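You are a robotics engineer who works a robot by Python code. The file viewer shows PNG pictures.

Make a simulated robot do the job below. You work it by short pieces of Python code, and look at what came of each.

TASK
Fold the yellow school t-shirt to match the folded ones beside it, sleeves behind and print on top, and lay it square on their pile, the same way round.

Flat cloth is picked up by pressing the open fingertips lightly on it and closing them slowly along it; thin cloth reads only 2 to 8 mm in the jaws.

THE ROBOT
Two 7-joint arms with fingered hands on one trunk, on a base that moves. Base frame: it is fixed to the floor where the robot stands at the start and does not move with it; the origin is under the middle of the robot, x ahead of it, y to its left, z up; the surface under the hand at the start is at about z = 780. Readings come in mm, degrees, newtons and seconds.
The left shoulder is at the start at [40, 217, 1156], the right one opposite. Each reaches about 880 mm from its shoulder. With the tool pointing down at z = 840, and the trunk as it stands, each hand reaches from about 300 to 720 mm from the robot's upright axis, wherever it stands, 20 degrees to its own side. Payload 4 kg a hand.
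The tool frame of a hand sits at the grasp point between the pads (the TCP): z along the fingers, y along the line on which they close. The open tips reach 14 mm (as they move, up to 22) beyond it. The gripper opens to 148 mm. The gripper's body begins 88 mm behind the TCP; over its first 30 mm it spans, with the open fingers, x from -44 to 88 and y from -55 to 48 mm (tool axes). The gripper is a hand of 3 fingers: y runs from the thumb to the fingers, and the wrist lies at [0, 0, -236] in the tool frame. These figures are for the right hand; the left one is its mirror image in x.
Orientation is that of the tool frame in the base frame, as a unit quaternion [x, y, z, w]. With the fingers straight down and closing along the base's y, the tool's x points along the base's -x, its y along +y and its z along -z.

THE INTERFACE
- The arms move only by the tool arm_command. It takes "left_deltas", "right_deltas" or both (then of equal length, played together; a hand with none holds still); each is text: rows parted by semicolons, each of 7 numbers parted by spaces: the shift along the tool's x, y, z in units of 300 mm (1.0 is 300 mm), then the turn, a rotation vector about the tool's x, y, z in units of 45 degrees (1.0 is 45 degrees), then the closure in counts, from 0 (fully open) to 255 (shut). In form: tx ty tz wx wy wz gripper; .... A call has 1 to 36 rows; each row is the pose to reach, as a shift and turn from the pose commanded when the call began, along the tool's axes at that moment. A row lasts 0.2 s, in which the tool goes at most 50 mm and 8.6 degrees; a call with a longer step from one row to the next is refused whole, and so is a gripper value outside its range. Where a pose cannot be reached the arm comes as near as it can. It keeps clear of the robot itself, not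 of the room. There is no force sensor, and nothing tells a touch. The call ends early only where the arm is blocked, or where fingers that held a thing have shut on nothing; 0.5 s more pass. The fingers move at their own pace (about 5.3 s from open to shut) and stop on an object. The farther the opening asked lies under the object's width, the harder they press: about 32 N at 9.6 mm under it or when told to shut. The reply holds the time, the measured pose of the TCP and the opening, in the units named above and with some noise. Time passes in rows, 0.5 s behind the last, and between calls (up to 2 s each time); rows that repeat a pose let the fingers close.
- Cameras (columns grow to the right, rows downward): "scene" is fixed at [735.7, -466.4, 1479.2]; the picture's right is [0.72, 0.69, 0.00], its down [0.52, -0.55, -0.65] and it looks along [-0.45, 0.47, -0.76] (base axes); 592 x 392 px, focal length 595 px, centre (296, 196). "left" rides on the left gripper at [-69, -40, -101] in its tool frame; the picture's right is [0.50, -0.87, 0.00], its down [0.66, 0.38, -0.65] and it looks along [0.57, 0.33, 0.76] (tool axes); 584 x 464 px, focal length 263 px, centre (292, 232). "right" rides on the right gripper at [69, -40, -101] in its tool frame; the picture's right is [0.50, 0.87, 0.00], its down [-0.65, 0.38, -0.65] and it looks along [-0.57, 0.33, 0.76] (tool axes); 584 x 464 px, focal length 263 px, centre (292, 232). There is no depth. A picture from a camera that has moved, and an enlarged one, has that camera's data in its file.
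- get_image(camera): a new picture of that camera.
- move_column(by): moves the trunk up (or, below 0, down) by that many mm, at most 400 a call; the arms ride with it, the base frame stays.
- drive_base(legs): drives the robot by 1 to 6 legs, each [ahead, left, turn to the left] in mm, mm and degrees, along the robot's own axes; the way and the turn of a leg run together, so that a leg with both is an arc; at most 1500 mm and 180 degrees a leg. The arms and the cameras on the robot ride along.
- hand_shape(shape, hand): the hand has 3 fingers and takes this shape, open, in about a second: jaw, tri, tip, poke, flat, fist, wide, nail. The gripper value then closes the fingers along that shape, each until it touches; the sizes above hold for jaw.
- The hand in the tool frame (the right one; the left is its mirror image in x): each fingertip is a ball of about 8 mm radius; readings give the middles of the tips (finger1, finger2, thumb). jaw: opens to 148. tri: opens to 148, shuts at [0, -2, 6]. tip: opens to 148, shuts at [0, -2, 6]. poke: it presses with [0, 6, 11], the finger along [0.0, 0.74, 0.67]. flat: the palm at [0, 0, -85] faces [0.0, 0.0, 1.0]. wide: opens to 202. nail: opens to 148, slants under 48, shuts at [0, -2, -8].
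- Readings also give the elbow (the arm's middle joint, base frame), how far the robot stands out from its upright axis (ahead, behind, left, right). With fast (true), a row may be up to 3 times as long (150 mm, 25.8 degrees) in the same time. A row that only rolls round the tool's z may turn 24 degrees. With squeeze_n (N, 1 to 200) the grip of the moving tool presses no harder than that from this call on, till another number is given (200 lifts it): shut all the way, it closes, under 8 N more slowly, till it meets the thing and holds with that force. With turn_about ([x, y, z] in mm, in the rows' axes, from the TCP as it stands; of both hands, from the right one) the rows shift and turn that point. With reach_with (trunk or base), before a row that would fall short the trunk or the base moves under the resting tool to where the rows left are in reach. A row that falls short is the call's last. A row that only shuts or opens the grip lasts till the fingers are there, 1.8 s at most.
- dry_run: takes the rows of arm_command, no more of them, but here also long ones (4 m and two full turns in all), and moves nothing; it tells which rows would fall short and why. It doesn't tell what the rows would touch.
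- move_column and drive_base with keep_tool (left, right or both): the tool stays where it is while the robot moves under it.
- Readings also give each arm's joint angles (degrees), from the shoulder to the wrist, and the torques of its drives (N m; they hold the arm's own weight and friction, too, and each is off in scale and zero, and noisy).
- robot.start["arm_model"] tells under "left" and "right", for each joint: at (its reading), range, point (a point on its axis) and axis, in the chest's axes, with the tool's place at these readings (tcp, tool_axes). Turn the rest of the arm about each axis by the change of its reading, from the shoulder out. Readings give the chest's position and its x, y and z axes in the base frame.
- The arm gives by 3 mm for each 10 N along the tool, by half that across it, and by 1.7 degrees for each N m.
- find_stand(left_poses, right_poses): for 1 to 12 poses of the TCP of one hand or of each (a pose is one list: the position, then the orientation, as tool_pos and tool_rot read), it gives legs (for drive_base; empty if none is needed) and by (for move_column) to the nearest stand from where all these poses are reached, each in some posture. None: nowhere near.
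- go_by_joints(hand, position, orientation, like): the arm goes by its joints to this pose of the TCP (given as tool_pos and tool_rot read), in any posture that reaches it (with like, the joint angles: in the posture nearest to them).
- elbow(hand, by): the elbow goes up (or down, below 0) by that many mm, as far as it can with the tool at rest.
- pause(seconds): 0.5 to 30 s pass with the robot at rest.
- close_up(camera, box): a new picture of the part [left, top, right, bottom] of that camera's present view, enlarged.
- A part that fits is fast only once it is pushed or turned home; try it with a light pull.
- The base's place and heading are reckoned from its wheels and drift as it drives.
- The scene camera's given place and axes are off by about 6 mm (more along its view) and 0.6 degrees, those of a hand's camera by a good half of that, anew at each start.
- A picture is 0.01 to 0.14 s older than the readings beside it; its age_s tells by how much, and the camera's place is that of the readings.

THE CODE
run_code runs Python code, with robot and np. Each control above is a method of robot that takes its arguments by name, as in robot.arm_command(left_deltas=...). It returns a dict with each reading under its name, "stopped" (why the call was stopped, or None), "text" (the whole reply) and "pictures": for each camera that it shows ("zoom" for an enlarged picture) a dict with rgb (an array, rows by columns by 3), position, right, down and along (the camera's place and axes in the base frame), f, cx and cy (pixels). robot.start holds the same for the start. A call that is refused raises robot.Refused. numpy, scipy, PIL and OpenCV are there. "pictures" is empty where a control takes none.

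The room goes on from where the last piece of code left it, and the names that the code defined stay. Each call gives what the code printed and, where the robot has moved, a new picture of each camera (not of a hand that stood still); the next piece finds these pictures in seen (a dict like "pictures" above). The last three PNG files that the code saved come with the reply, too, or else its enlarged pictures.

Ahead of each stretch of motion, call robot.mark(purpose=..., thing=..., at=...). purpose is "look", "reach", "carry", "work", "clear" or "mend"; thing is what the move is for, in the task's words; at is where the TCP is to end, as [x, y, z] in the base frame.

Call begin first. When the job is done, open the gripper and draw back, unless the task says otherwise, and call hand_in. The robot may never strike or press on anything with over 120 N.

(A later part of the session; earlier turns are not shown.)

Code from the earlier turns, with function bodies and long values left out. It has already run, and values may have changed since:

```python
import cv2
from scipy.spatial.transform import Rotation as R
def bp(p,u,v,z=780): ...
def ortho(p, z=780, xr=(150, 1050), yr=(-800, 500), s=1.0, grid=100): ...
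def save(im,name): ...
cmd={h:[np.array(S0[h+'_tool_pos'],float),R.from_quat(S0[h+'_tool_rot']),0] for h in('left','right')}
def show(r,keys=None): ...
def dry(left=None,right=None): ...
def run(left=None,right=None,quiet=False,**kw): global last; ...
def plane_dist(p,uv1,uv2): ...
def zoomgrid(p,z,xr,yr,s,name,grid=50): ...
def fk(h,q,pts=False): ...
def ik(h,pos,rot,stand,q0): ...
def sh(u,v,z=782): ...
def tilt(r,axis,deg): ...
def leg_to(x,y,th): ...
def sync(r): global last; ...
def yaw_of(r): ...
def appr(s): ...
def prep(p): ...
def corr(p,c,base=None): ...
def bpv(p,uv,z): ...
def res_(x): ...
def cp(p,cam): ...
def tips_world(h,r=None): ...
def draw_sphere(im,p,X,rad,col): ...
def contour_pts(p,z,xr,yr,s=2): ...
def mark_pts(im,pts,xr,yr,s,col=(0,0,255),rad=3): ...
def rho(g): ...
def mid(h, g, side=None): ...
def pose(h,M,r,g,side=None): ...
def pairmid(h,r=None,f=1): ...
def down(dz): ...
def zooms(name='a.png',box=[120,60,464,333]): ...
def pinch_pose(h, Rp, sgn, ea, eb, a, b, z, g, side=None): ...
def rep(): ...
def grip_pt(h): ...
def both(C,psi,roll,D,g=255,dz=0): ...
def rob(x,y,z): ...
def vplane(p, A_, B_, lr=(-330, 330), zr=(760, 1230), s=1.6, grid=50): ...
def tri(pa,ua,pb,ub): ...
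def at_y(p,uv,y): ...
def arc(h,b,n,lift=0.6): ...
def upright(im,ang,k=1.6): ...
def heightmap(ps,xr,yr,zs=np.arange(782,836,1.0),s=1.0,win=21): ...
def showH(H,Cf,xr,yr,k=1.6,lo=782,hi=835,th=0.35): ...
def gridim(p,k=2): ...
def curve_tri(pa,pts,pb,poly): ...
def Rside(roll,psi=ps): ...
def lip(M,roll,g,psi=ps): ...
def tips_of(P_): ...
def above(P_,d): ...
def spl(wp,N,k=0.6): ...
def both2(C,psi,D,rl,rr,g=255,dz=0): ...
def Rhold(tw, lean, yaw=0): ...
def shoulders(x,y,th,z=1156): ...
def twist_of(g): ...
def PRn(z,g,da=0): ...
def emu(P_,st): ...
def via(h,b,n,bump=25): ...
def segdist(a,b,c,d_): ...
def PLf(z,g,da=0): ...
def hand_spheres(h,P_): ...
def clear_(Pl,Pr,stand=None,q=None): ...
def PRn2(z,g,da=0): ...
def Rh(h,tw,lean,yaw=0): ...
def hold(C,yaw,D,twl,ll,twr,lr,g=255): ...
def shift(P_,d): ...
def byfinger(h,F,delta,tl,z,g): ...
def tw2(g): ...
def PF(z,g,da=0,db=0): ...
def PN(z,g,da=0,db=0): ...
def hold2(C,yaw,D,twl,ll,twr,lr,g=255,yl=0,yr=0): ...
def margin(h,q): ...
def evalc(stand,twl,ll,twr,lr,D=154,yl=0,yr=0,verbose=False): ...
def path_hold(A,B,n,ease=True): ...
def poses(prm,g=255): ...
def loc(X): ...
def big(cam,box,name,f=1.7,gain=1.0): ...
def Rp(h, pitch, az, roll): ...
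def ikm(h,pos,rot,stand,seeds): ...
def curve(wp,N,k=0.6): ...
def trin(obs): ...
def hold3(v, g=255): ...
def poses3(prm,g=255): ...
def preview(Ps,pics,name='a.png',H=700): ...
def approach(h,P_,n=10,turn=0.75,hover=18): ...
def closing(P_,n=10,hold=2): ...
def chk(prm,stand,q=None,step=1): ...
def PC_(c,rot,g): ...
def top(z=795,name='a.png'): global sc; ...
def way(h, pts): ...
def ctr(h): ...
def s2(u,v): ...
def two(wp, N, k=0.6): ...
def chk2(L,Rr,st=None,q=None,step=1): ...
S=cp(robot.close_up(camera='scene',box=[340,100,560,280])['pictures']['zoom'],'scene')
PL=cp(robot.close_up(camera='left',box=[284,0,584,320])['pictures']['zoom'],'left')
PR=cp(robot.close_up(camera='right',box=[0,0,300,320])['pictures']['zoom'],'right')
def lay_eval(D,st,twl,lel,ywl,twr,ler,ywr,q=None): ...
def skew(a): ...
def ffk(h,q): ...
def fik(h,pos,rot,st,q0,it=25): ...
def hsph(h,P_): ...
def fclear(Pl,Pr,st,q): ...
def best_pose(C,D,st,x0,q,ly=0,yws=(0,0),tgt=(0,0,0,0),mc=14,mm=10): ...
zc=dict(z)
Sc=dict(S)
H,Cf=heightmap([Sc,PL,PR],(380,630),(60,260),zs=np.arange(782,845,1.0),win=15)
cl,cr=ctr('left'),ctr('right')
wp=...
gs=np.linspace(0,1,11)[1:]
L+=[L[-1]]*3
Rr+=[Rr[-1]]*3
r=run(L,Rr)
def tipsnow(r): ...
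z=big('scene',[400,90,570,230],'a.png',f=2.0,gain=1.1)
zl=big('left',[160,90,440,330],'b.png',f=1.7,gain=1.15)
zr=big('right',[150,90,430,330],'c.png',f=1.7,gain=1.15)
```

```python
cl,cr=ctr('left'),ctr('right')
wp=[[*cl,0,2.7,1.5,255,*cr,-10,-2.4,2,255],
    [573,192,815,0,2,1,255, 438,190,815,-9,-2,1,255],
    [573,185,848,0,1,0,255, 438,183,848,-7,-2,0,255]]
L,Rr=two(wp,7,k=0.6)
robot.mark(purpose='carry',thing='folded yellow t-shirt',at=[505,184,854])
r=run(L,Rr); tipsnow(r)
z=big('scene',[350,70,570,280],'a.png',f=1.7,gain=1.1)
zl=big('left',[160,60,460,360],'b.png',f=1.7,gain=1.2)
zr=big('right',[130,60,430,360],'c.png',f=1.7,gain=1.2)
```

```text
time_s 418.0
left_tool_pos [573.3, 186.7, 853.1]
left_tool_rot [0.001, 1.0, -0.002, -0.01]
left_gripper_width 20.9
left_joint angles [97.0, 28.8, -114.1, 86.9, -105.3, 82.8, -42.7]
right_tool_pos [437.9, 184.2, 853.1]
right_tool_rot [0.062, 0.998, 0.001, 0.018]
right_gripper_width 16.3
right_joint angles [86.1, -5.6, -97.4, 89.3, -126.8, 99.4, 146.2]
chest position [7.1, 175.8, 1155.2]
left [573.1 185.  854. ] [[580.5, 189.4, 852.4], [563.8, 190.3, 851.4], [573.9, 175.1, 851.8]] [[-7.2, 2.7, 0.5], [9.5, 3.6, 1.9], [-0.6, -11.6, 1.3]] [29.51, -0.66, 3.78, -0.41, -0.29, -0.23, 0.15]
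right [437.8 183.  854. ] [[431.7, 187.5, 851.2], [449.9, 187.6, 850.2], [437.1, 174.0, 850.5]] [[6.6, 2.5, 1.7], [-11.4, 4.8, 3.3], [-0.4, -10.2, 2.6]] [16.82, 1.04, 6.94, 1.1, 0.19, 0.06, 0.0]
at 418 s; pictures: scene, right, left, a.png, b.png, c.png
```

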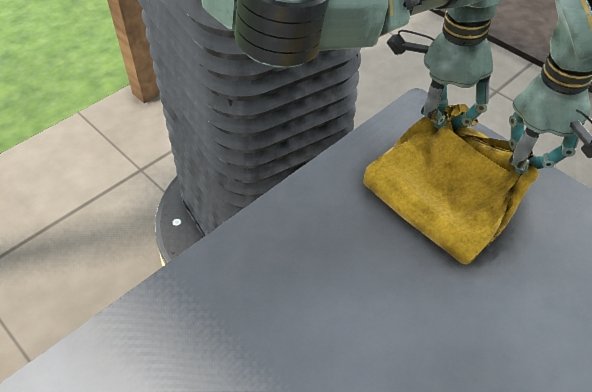

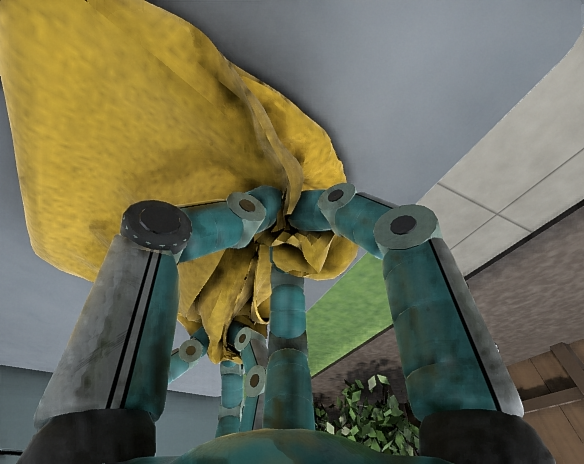

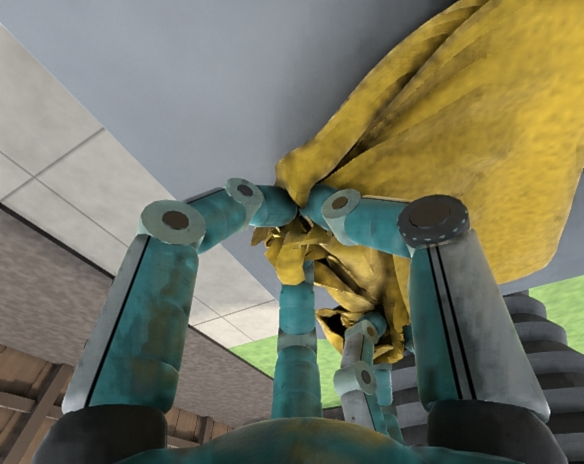

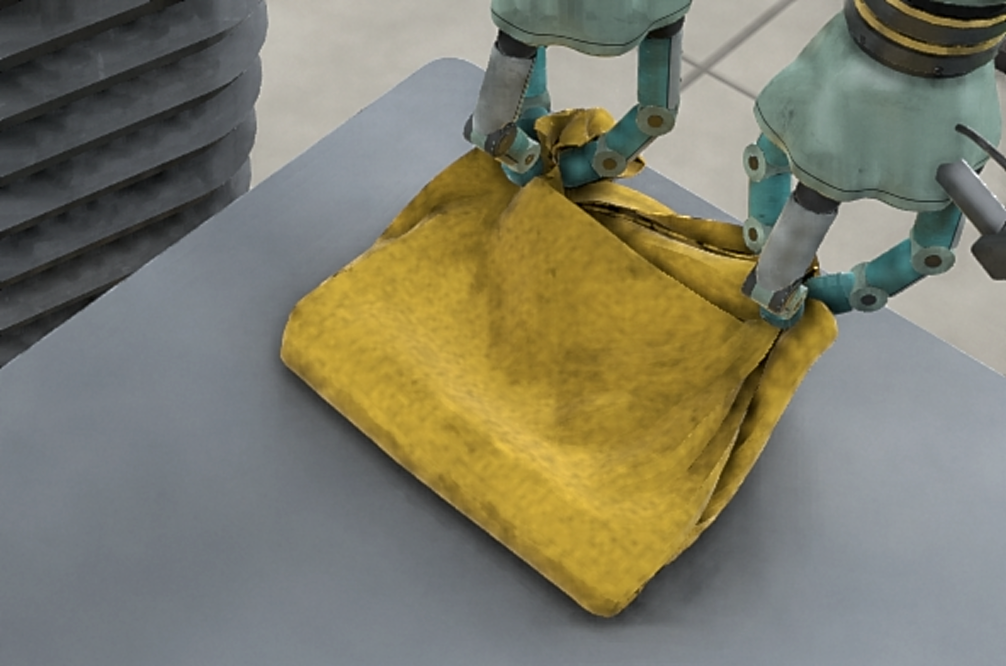

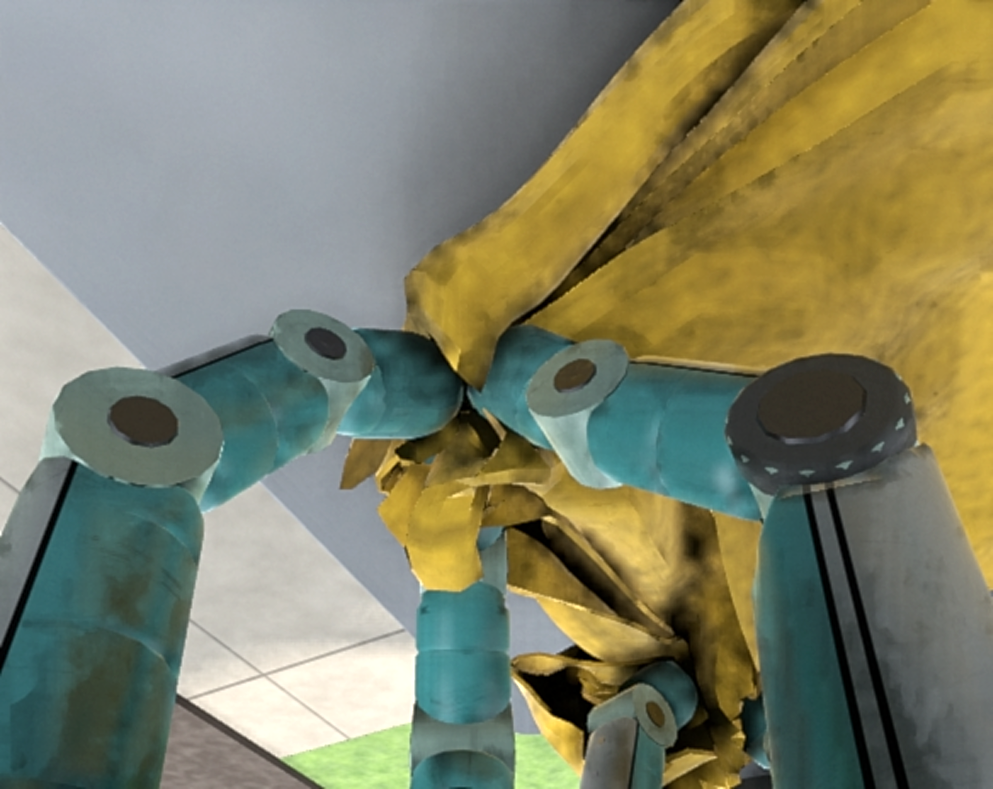

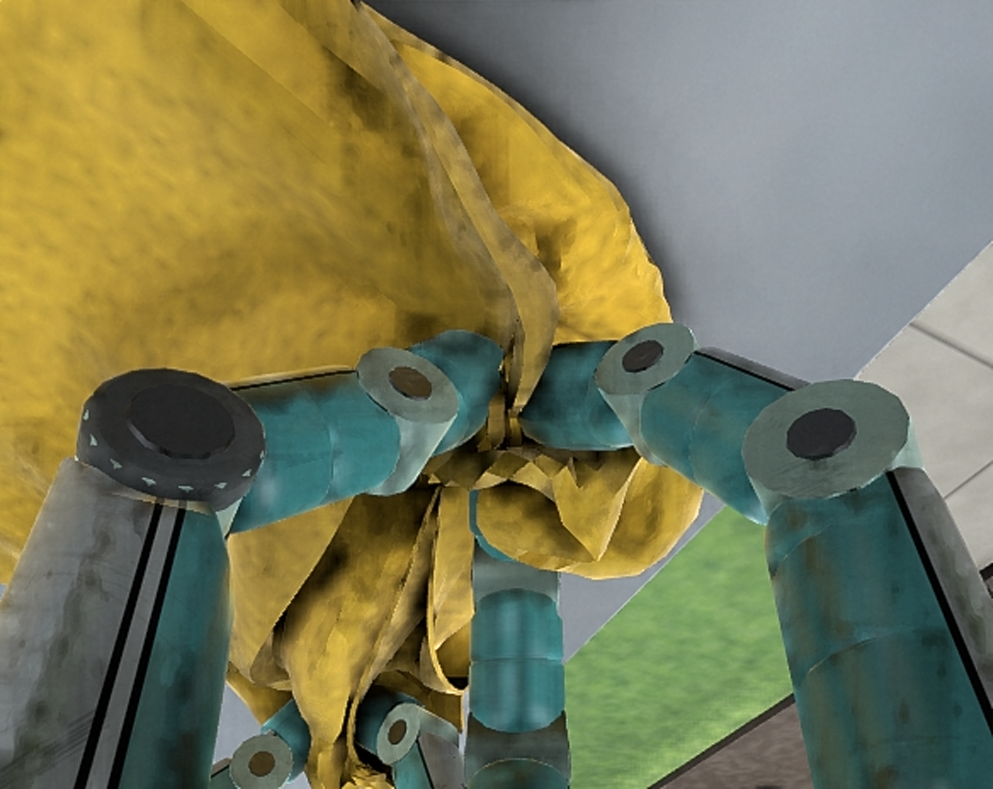

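```python
for u in[(365,5),(450,55),(545,120),(620,190),(660,270),(670,325),(705,490)]: print(u,bp(zr,*u,788).round(),bp(zr,*u,820).round())
PL=cp(robot.close_up(camera='left',box=[230,180,450,400])['pictures']['zoom'],'left')
PR=cp(robot.close_up(camera='right',box=[150,0,420,300])['pictures']['zoom'],'right')
save(cv2.resize(np.clip(PL['rgb']*1.3,0,255).astype(np.uint8),None,fx=1.8,fy=1.8,interpolation=cv2.INTER_CUBIC),'a.png')
save(ortho(PR,788,(370,520),(60,260),4,25),'b.png')
z=big('scene',[400,90,500,170],'c.png',f=2.0,gain=1.2)
```

```text
(365, 5) [403. 135. 788.] [395. 139. 820.]
(450, 55) [405. 153. 788.] [397. 154. 820.]
(545, 120) [409. 177. 788.] [400. 173. 820.]
(620, 190) [416. 200. 788.] [406. 191. 820.]
(660, 270) [430. 219. 788.] [417. 206. 820.]
(670, 325) [444. 230. 788.] [428. 215. 820.]
(705, 490) [495. 274. 788.] [469. 251. 820.]
at 418 s; pictures: a.png, b.png, c.png
```

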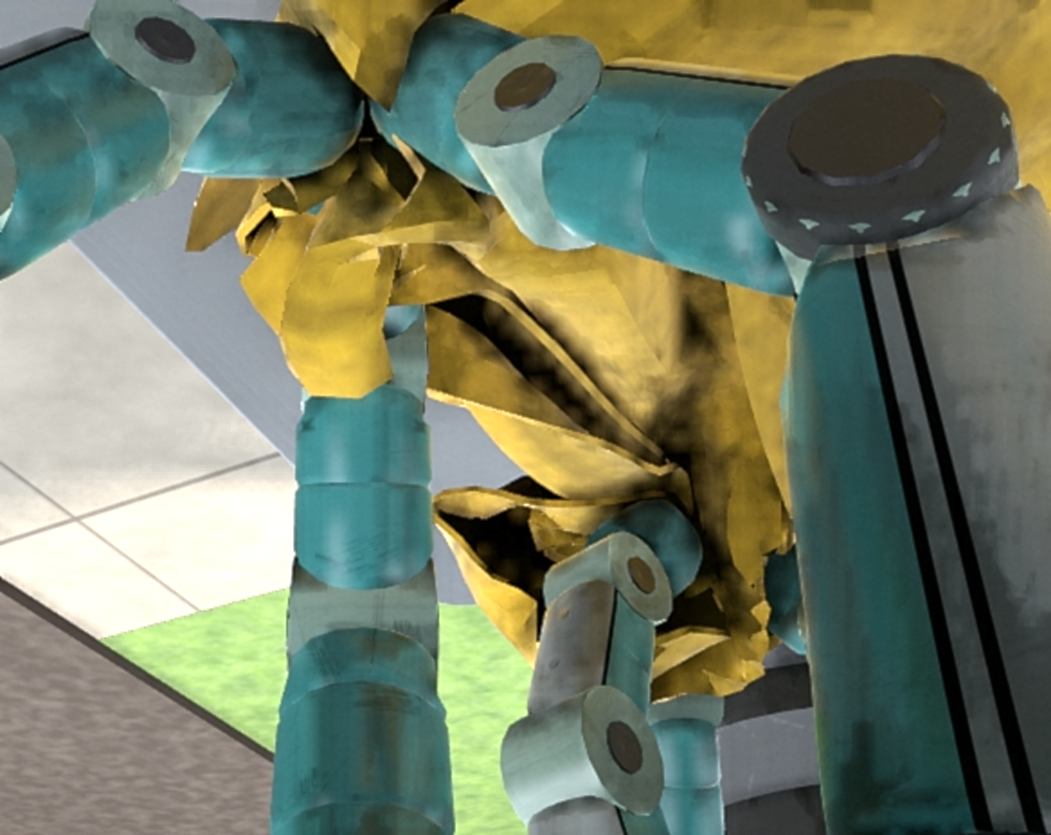

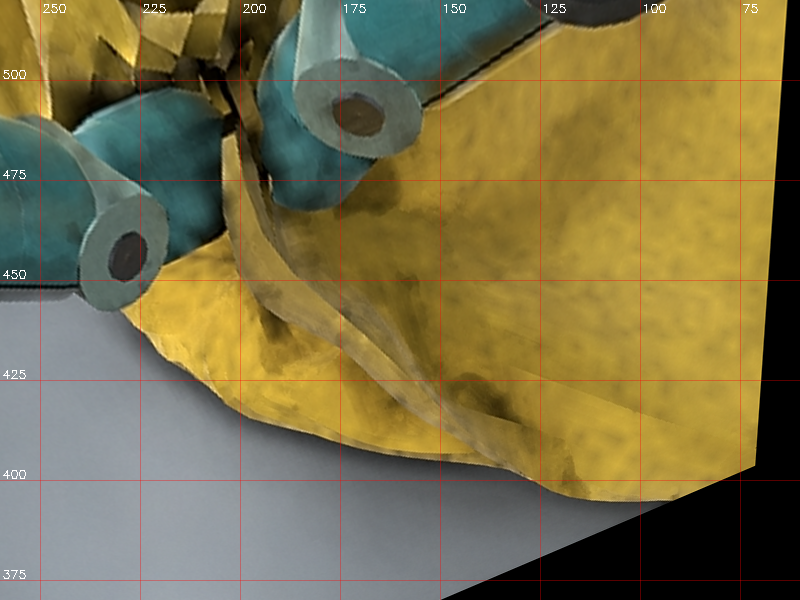

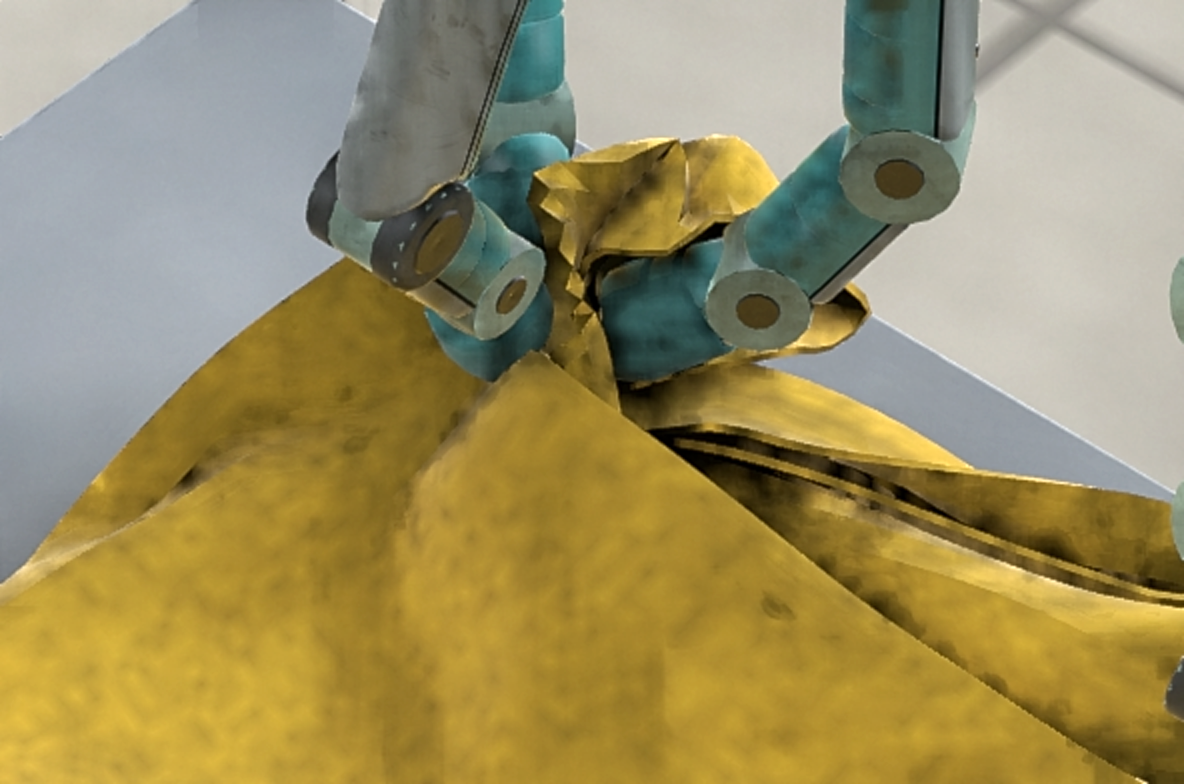

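```python
cl,cr=ctr('left'),ctr('right')
wp=[[*cl,0,1,0,255,*cr,-7,-2,0,255],
    [573,190,822,0,3,1,255, 445,184,820,-6,-4,2,255],
    [573,192,801,0,5,1,255, 450,184,798,-5,-6,4,255]]
L,Rr=two(wp,5,k=0.6)
P0=L[-1]
for u in np.linspace(0,1,11)[1:]:
    L.append(P0); Rr+=way('right',[[450-11*u**1.5,184+12*u**1.5,798+7*min(1,u*2),-5,-6-2.5*u,4+2*u,255-92*u]])
print(chk2(L,Rr,step=2)[0])
robot.mark(purpose='mend',thing='near shoulder of the yellow t-shirt',at=[438,197,811])
r=run(L,Rr); tipsnow(r)
z=big('scene',[400,90,540,205],'a.png',f=2.0,gain=1.1)
zr=big('right',[150,70,430,330],'b.png',f=1.9,gain=1.15)
save(ortho(zr,788,(370,520),(100,270),4,25),'c.png')
```

```text
[(21, 0, 0, 33, 17), (20, 0, 0, 33, 15), (19, 0, 0, 33, 14), (18, 0, 0, 33, 14), (19, 0, 0, 33, 13), (20, 0, 0, 33, 13), (22, 0, 0, 33, 12), (24, 0, 0, 33, 12)]
time_s 421.6
left_tool_pos [573.4, 193.7, 806.7]
left_tool_rot [0.001, 0.999, -0.01, -0.042]
left_gripper_width 20.9
left_joint angles [91.1, 28.6, -113.8, 81.3, -103.1, 80.3, -47.3]
right_tool_pos [438.4, 198.3, 810.3]
right_tool_rot [0.039, 0.995, -0.051, 0.075]
right_gripper_width 53.2
right_joint angles [84.1, -11.6, -104.4, 87.6, -134.8, 98.6, 150.6]
chest position [7.1, 176.2, 1155.2]
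left [573.5 192.1 807. ] [[580.5, 196.4, 805.5], [563.8, 197.3, 805.5], [573.9, 182.1, 805.6]] [[-7.2, 2.7, 0.5], [9.5, 3.6, 1.9], [-0.6, -11.6, 1.3]] [27.87, -0.36, 3.86, 0.35, 0.0, 0.04, 0.08]
right [438.1 196.6 810.9] [[411.2, 216.8, 797.7], [470.4, 212.2, 807.6], [436.1, 162.8, 807.2]] [[30.0, 17.2, 6.5], [-30.2, 16.8, 5.8], [0.3, -35.1, 6.5]] [16.54, -0.02, 5.92, 0.3, -0.18, 0.15, -0.01]
at 422 s; pictures: scene, right, left, a.png, b.png, c.png
```

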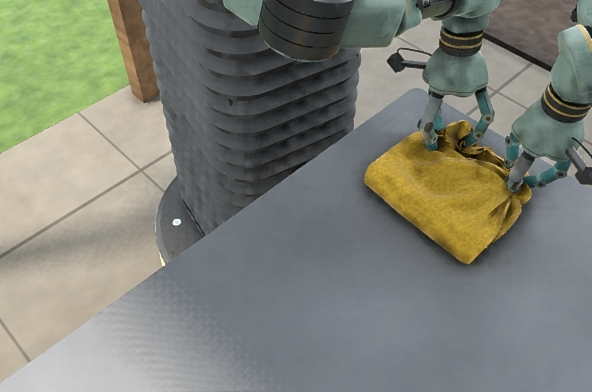

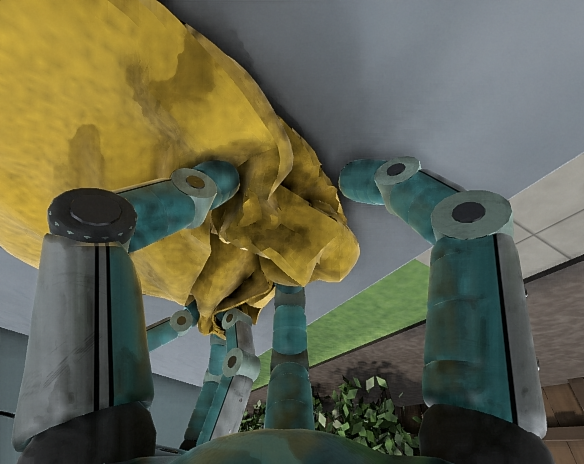

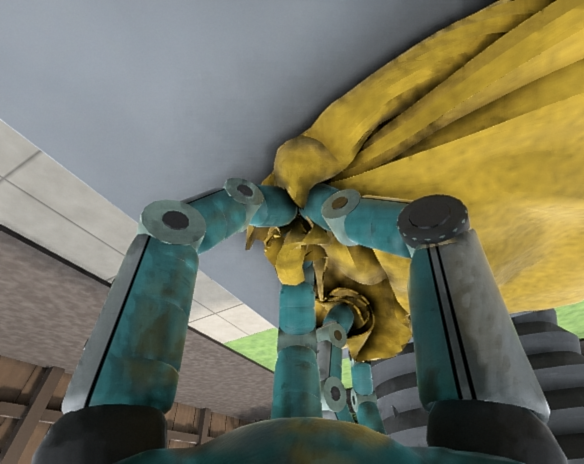

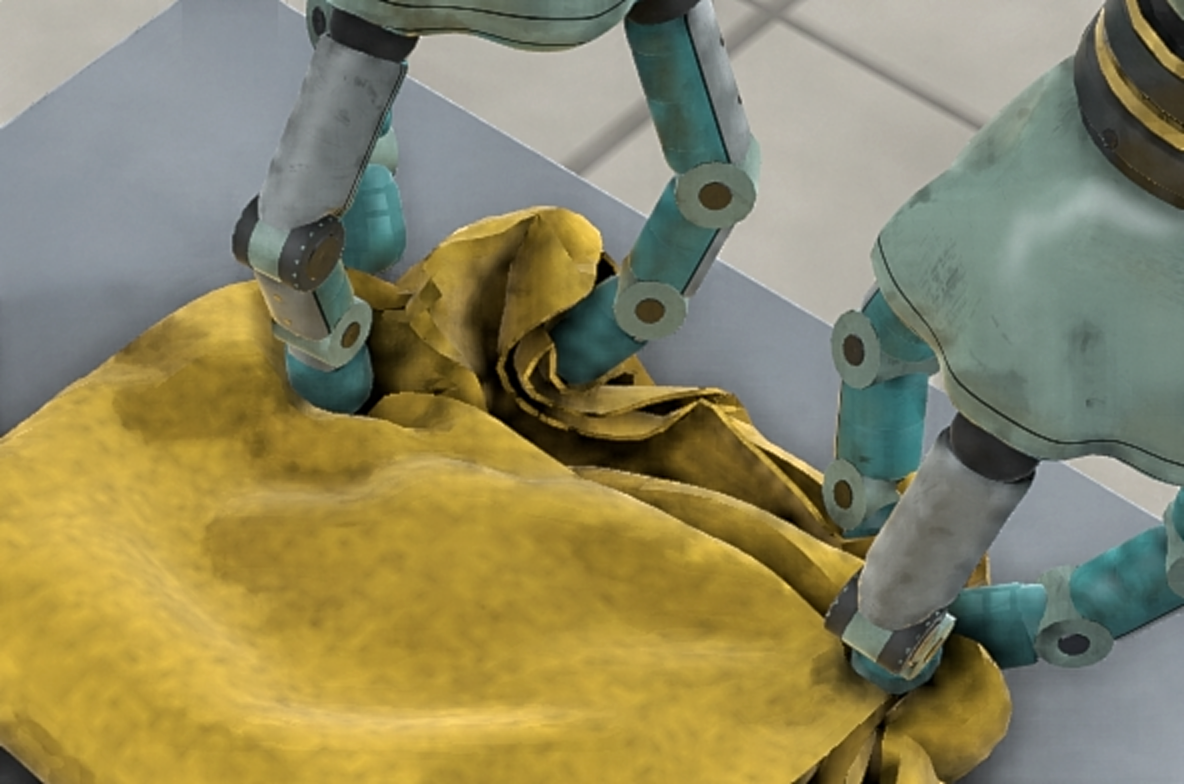

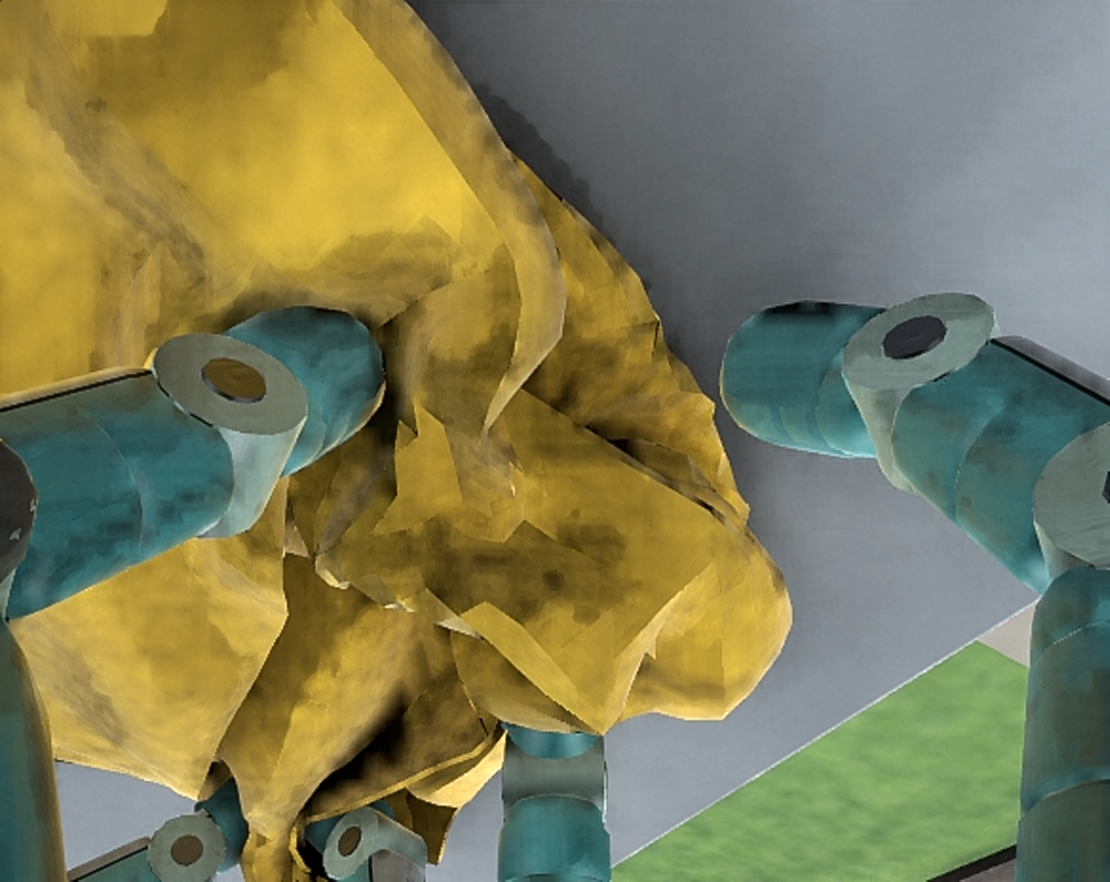

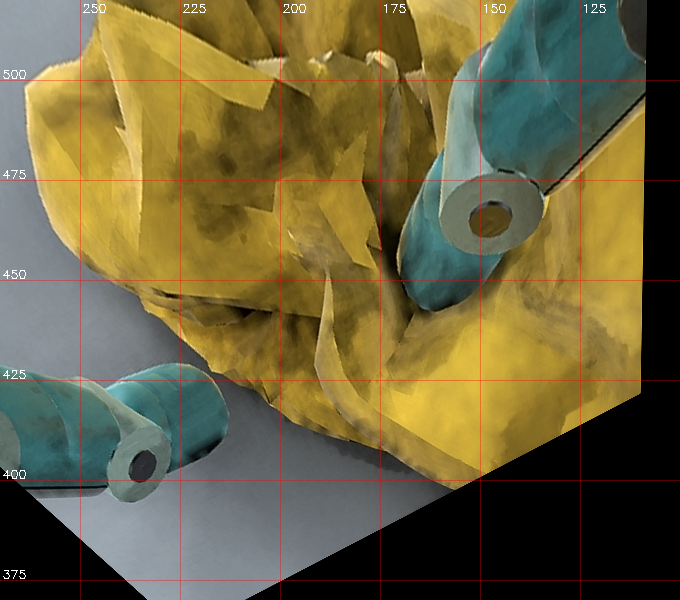

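```python
Rr=way('right',[[438,196,799,-5,-8.5,6,163],[438,196,793.6,-5,-8.5,6,163]])
for u in np.linspace(0,1,11)[1:]:
    g=163+92*u; Rr+=way('right',[[438+4*u,196-3*u,787.3+max(rho(g),10)*0.18,-5,-8.5,6,g]])
Rr+=[Rr[-1]]*3
print([tips_of(p)[:,2].round().tolist() for p in Rr[::3]])
print(chk2([cmd['left']]*len(Rr),Rr,step=3)[0])
robot.mark(purpose='mend',thing='near shoulder of the yellow t-shirt',at=[441,194,795])
r=run(None,Rr); tipsnow(r)
zr=big('right',[150,70,430,330],'b.png',f=1.9,gain=1.15)
z=big('scene',[400,90,540,205],'a.png',f=2.0,gain=1.1)
```

```text
[[793.0, 802.0, 802.0], [787.0, 795.0, 795.0], [787.0, 793.0, 793.0], [787.0, 791.0, 791.0], [787.0, 790.0, 790.0]]
[(24, 0, 0, 33, 12), (25, 0, 0, 33, 12), (27, 0, 0, 33, 12), (28, 0, 0, 33, 12), (29, 0, 0, 33, 12)]
time_s 426.3
left_tool_pos [573.0, 193.7, 806.9]
left_tool_rot [0.001, 0.999, -0.01, -0.042]
left_gripper_width 20.9
left_joint angles [91.1, 28.5, -113.8, 81.1, -103.0, 80.3, -47.4]
right_tool_pos [441.1, 195.4, 796.9]
right_tool_rot [0.039, 0.995, -0.051, 0.075]
right_gripper_width 23.2
right_joint angles [82.6, -11.5, -105.4, 86.3, -135.6, 97.4, 150.3]
chest position [6.0, 176.1, 1155.3]
left [573.5 192.1 807. ] [[580.1, 196.4, 805.7], [563.4, 197.3, 805.7], [573.5, 182.1, 805.8]] [[-7.2, 2.7, 0.5], [9.5, 3.6, 1.9], [-0.6, -11.6, 1.3]] [27.45, -0.57, 4.0, -0.21, -0.01, -0.09, 0.14]
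right [441.1 193.6 795. ] [[433.7, 200.1, 794.4], [452.6, 200.6, 795.8], [440.4, 181.6, 796.0]] [[8.0, 4.3, 0.9], [-10.8, 6.2, 2.2], [-0.1, -13.7, 2.3]] [13.66, 0.54, 4.35, 0.07, -0.17, -0.16, -0.05]
at 426 s; pictures: scene, right, b.png, a.png
```

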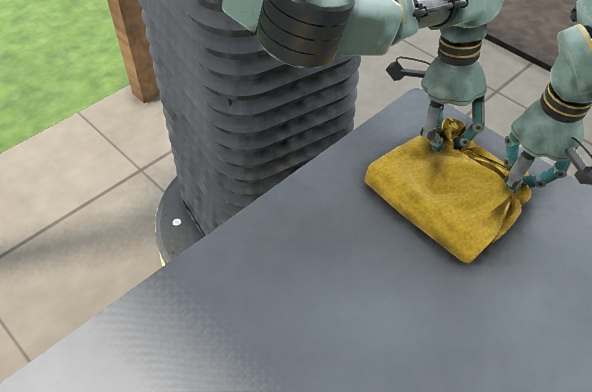

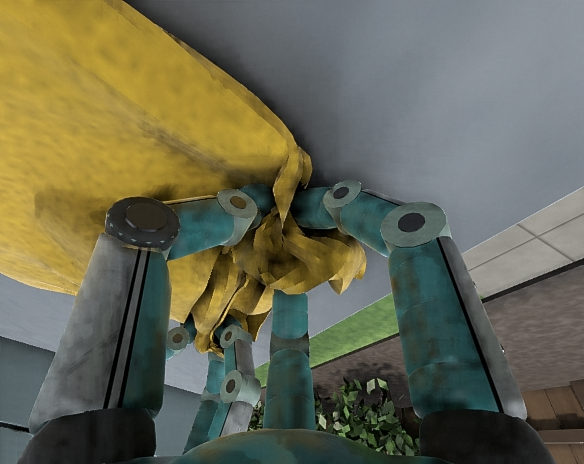

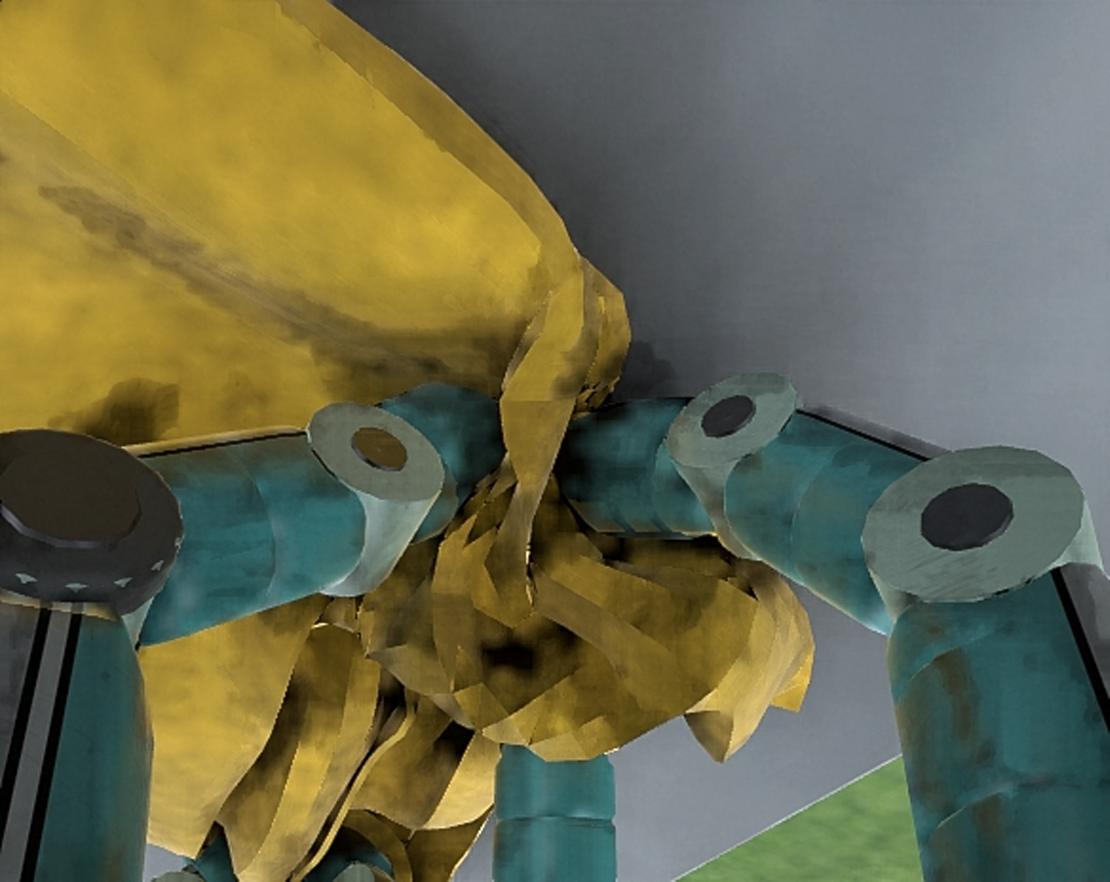

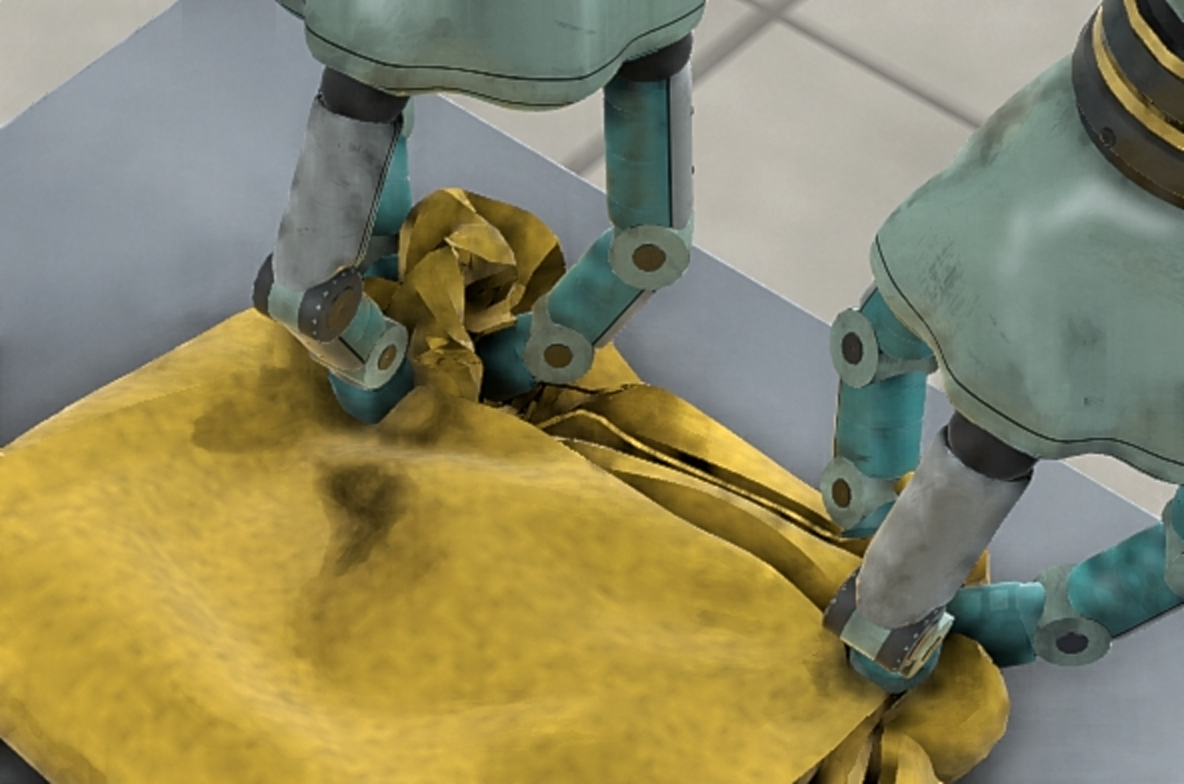

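```python
cl,cr=ctr('left'),ctr('right')
wp=[[*cl,0,5,1,255,*cr,-5,-8.5,6,255],
    [573,191,822,0,4,1,255, 441,191,816,-5,-7,4,255],
    [574,183,858,0,2,0,255, 441,183,858,-4,-4,1,255]]
L,Rr=two(wp,7,k=0.6)
robot.mark(purpose='carry',thing='folded yellow t-shirt',at=[507,183,864])
r=run(L,Rr); tipsnow(r)
z=big('scene',[350,70,570,280],'a.png',f=1.7,gain=1.1)
zl=big('left',[160,60,460,360],'b.png',f=1.7,gain=1.2)
zr=big('right',[130,60,430,360],'c.png',f=1.7,gain=1.2)
```

```text
time_s 428.2
left_tool_pos [573.7, 184.5, 863.0]
left_tool_rot [0.001, 1.0, 0.001, -0.017]
left_gripper_width 20.9
left_joint angles [97.9, 28.3, -113.8, 85.8, -104.0, 84.6, -44.5]
right_tool_pos [441.1, 184.8, 863.2]
right_tool_rot [0.034, 0.999, -0.006, 0.035]
right_gripper_width 22.8
right_joint angles [87.8, -6.0, -97.6, 90.3, -127.3, 99.7, 144.3]
chest position [7.1, 175.7, 1155.3]
left [574.2 183.  864. ] [[580.9, 187.2, 862.3], [564.1, 188.1, 861.4], [574.2, 172.9, 861.7]] [[-7.2, 2.7, 0.5], [9.5, 3.6, 1.9], [-0.6, -11.6, 1.3]] [29.39, -0.42, 3.98, -0.18, -0.21, -0.05, 0.07]
right [440.6 183.1 864. ] [[433.5, 189.6, 861.7], [453.1, 191.8, 862.6], [440.4, 171.1, 861.0]] [[8.0, 4.3, 0.9], [-11.4, 7.8, 1.3], [-0.1, -13.7, 2.3]] [17.03, 1.2, 6.88, 0.12, 0.24, 0.14, -0.08]
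at 428 s; pictures: scene, right, left, a.png, b.png, c.png
```

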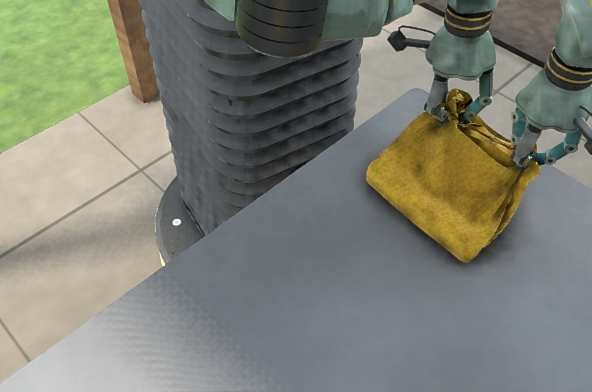

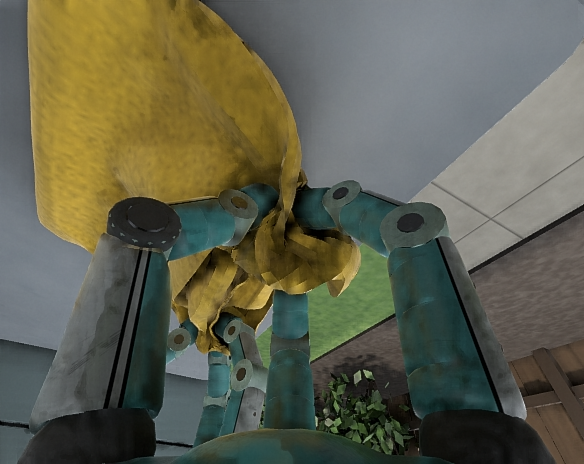

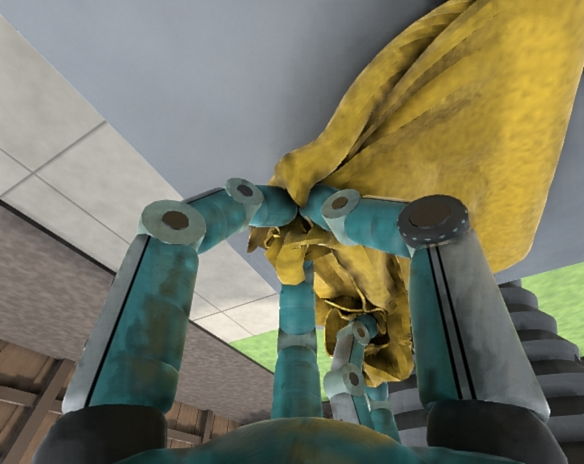

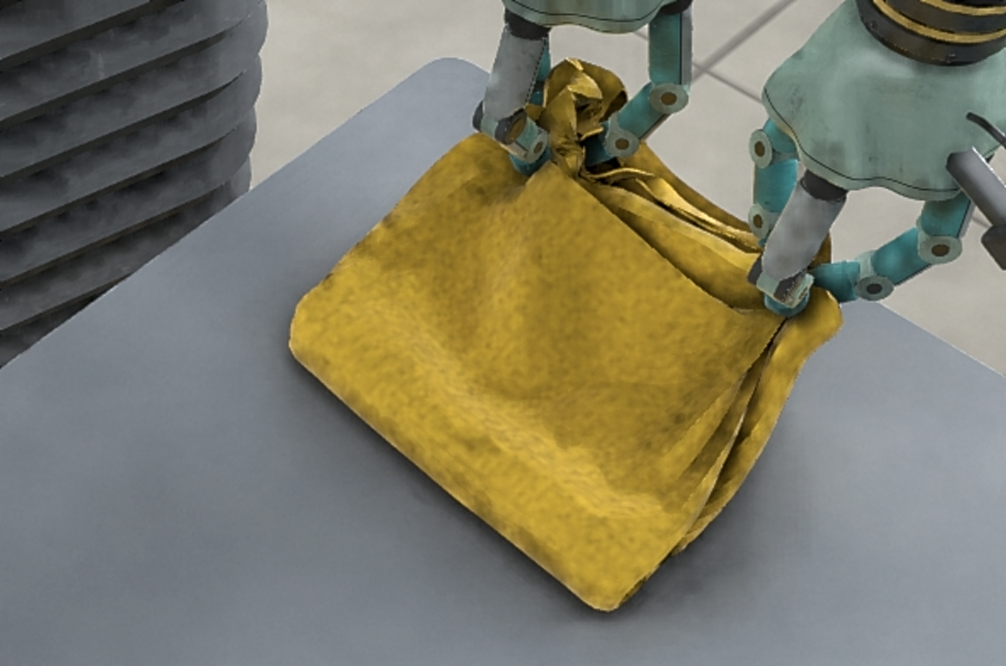

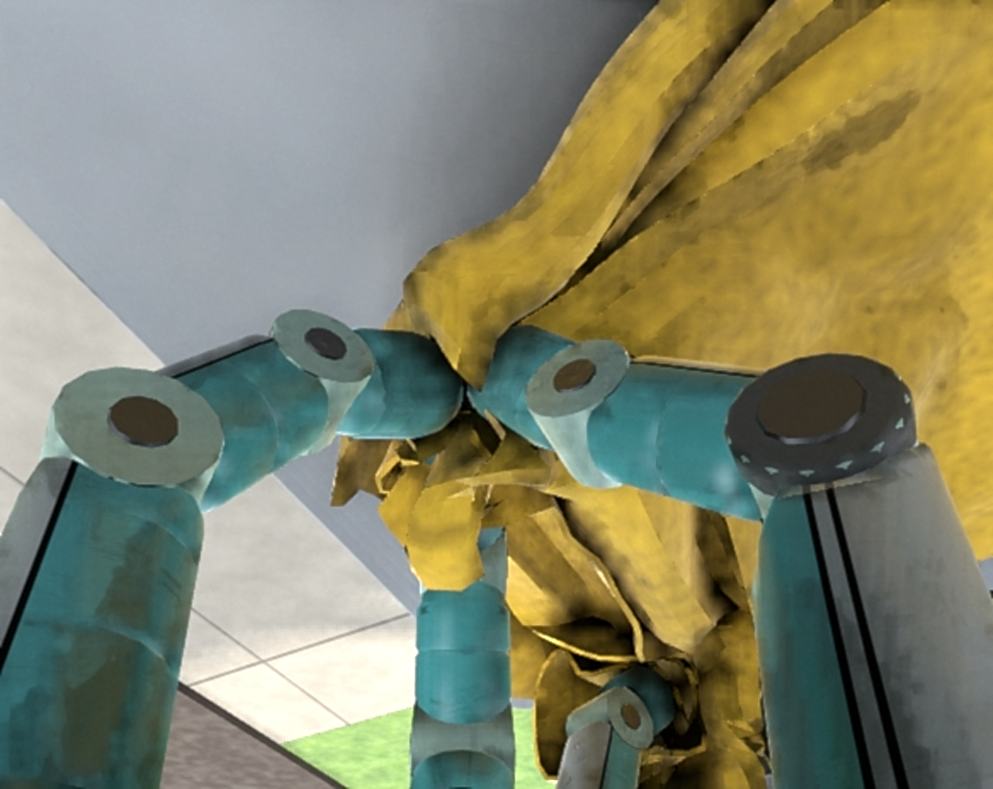

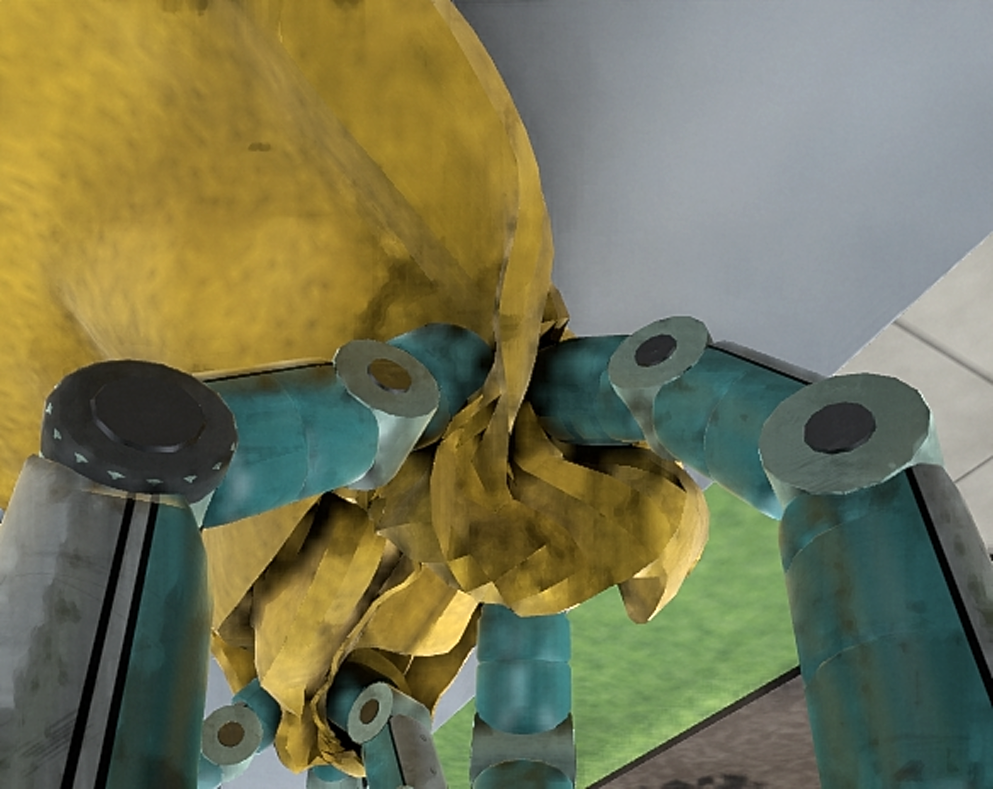

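```python
cl,cr=ctr('left'),ctr('right')
wp=[[*cl,0,2,0,255,*cr,-4,-4,1,255],
    [577,165,920,0,0,0,255, 444,165,920,-3,-7,-4,255],
    [587,158,980,0,-3,1,255, 454,158,980,-2,-11,-9,255],
    [607,165,1022,0,-6,2,255, 474,165,1022,0,-15,-14,255]]
L,Rr=two(wp,12,k=0.6)
print(chk2(L,Rr,step=2)[0]); d=dry(L,Rr)
robot.mark(purpose='carry',thing='folded yellow t-shirt',at=[540,165,1028])
r=run(L,Rr); tipsnow(r)
z=big('scene',[392,0,592,220],'a.png',f=1.9,gain=1.1)
zl=big('left',[160,60,460,360],'b.png',f=1.7,gain=1.2)
zr=big('right',[130,60,430,360],'c.png',f=1.7,gain=1.2)
```

```text
[(24, 0, 0, 33, 18), (25, 0, 0, 33, 21), (26, 0, 0, 34, 24), (28, 0, 0, 35, 27), (30, 0, 0, 35, 29), (32, 0, 0, 35, 29)]
every row is in reach
left fingertips at the last pose, as now bent (base frame): [[614.0, 171.0, 1027.0], [597.0, 171.0, 1025.0], [606.0, 156.0, 1026.0]]
right fingertips at the last pose, as now bent (base frame): [[466.0, 170.0, 1025.0], [484.0, 172.0, 1030.0], [474.0, 153.0, 1021.0]]
time_s 431.2
left_tool_pos [606.0, 167.6, 1027.9]
left_tool_rot [-0.001, 0.998, -0.018, 0.052]
left_gripper_width 20.9
left_joint angles [114.1, 26.8, -111.1, 82.6, -101.0, 95.0, -51.2]
right_tool_pos [473.2, 164.7, 1027.1]
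right_tool_rot [0.014, 0.984, 0.118, 0.13]
right_gripper_width 22.0
right_joint angles [98.0, 6.2, -81.9, 100.2, -122.8, 97.5, 141.2]
chest position [7.1, 175.4, 1155.3]
left [ 606.4  165.2 1028. ] [[613.2, 170.3, 1028.1], [597.0, 170.6, 1025.3], [606.7, 156.0, 1027.1]] [[-7.2, 2.7, 0.5], [9.2, 3.1, 1.5], [-0.6, -11.6, 1.3]] [27.98, -0.46, 4.08, -0.85, -0.37, -0.48, 0.17]
right [ 472.4  163.6 1027.6] [[466.6, 170.4, 1026.1], [484.6, 171.9, 1029.0], [473.6, 152.8, 1021.4]] [[7.0, 5.3, 0.5], [-11.1, 7.4, 2.8], [0.4, -12.9, 2.7]] [17.66, 1.44, 7.03, -0.9, -0.04, -0.18, -0.02]
at 432 s; pictures: scene, right, left, a.png, b.png, c.png
```

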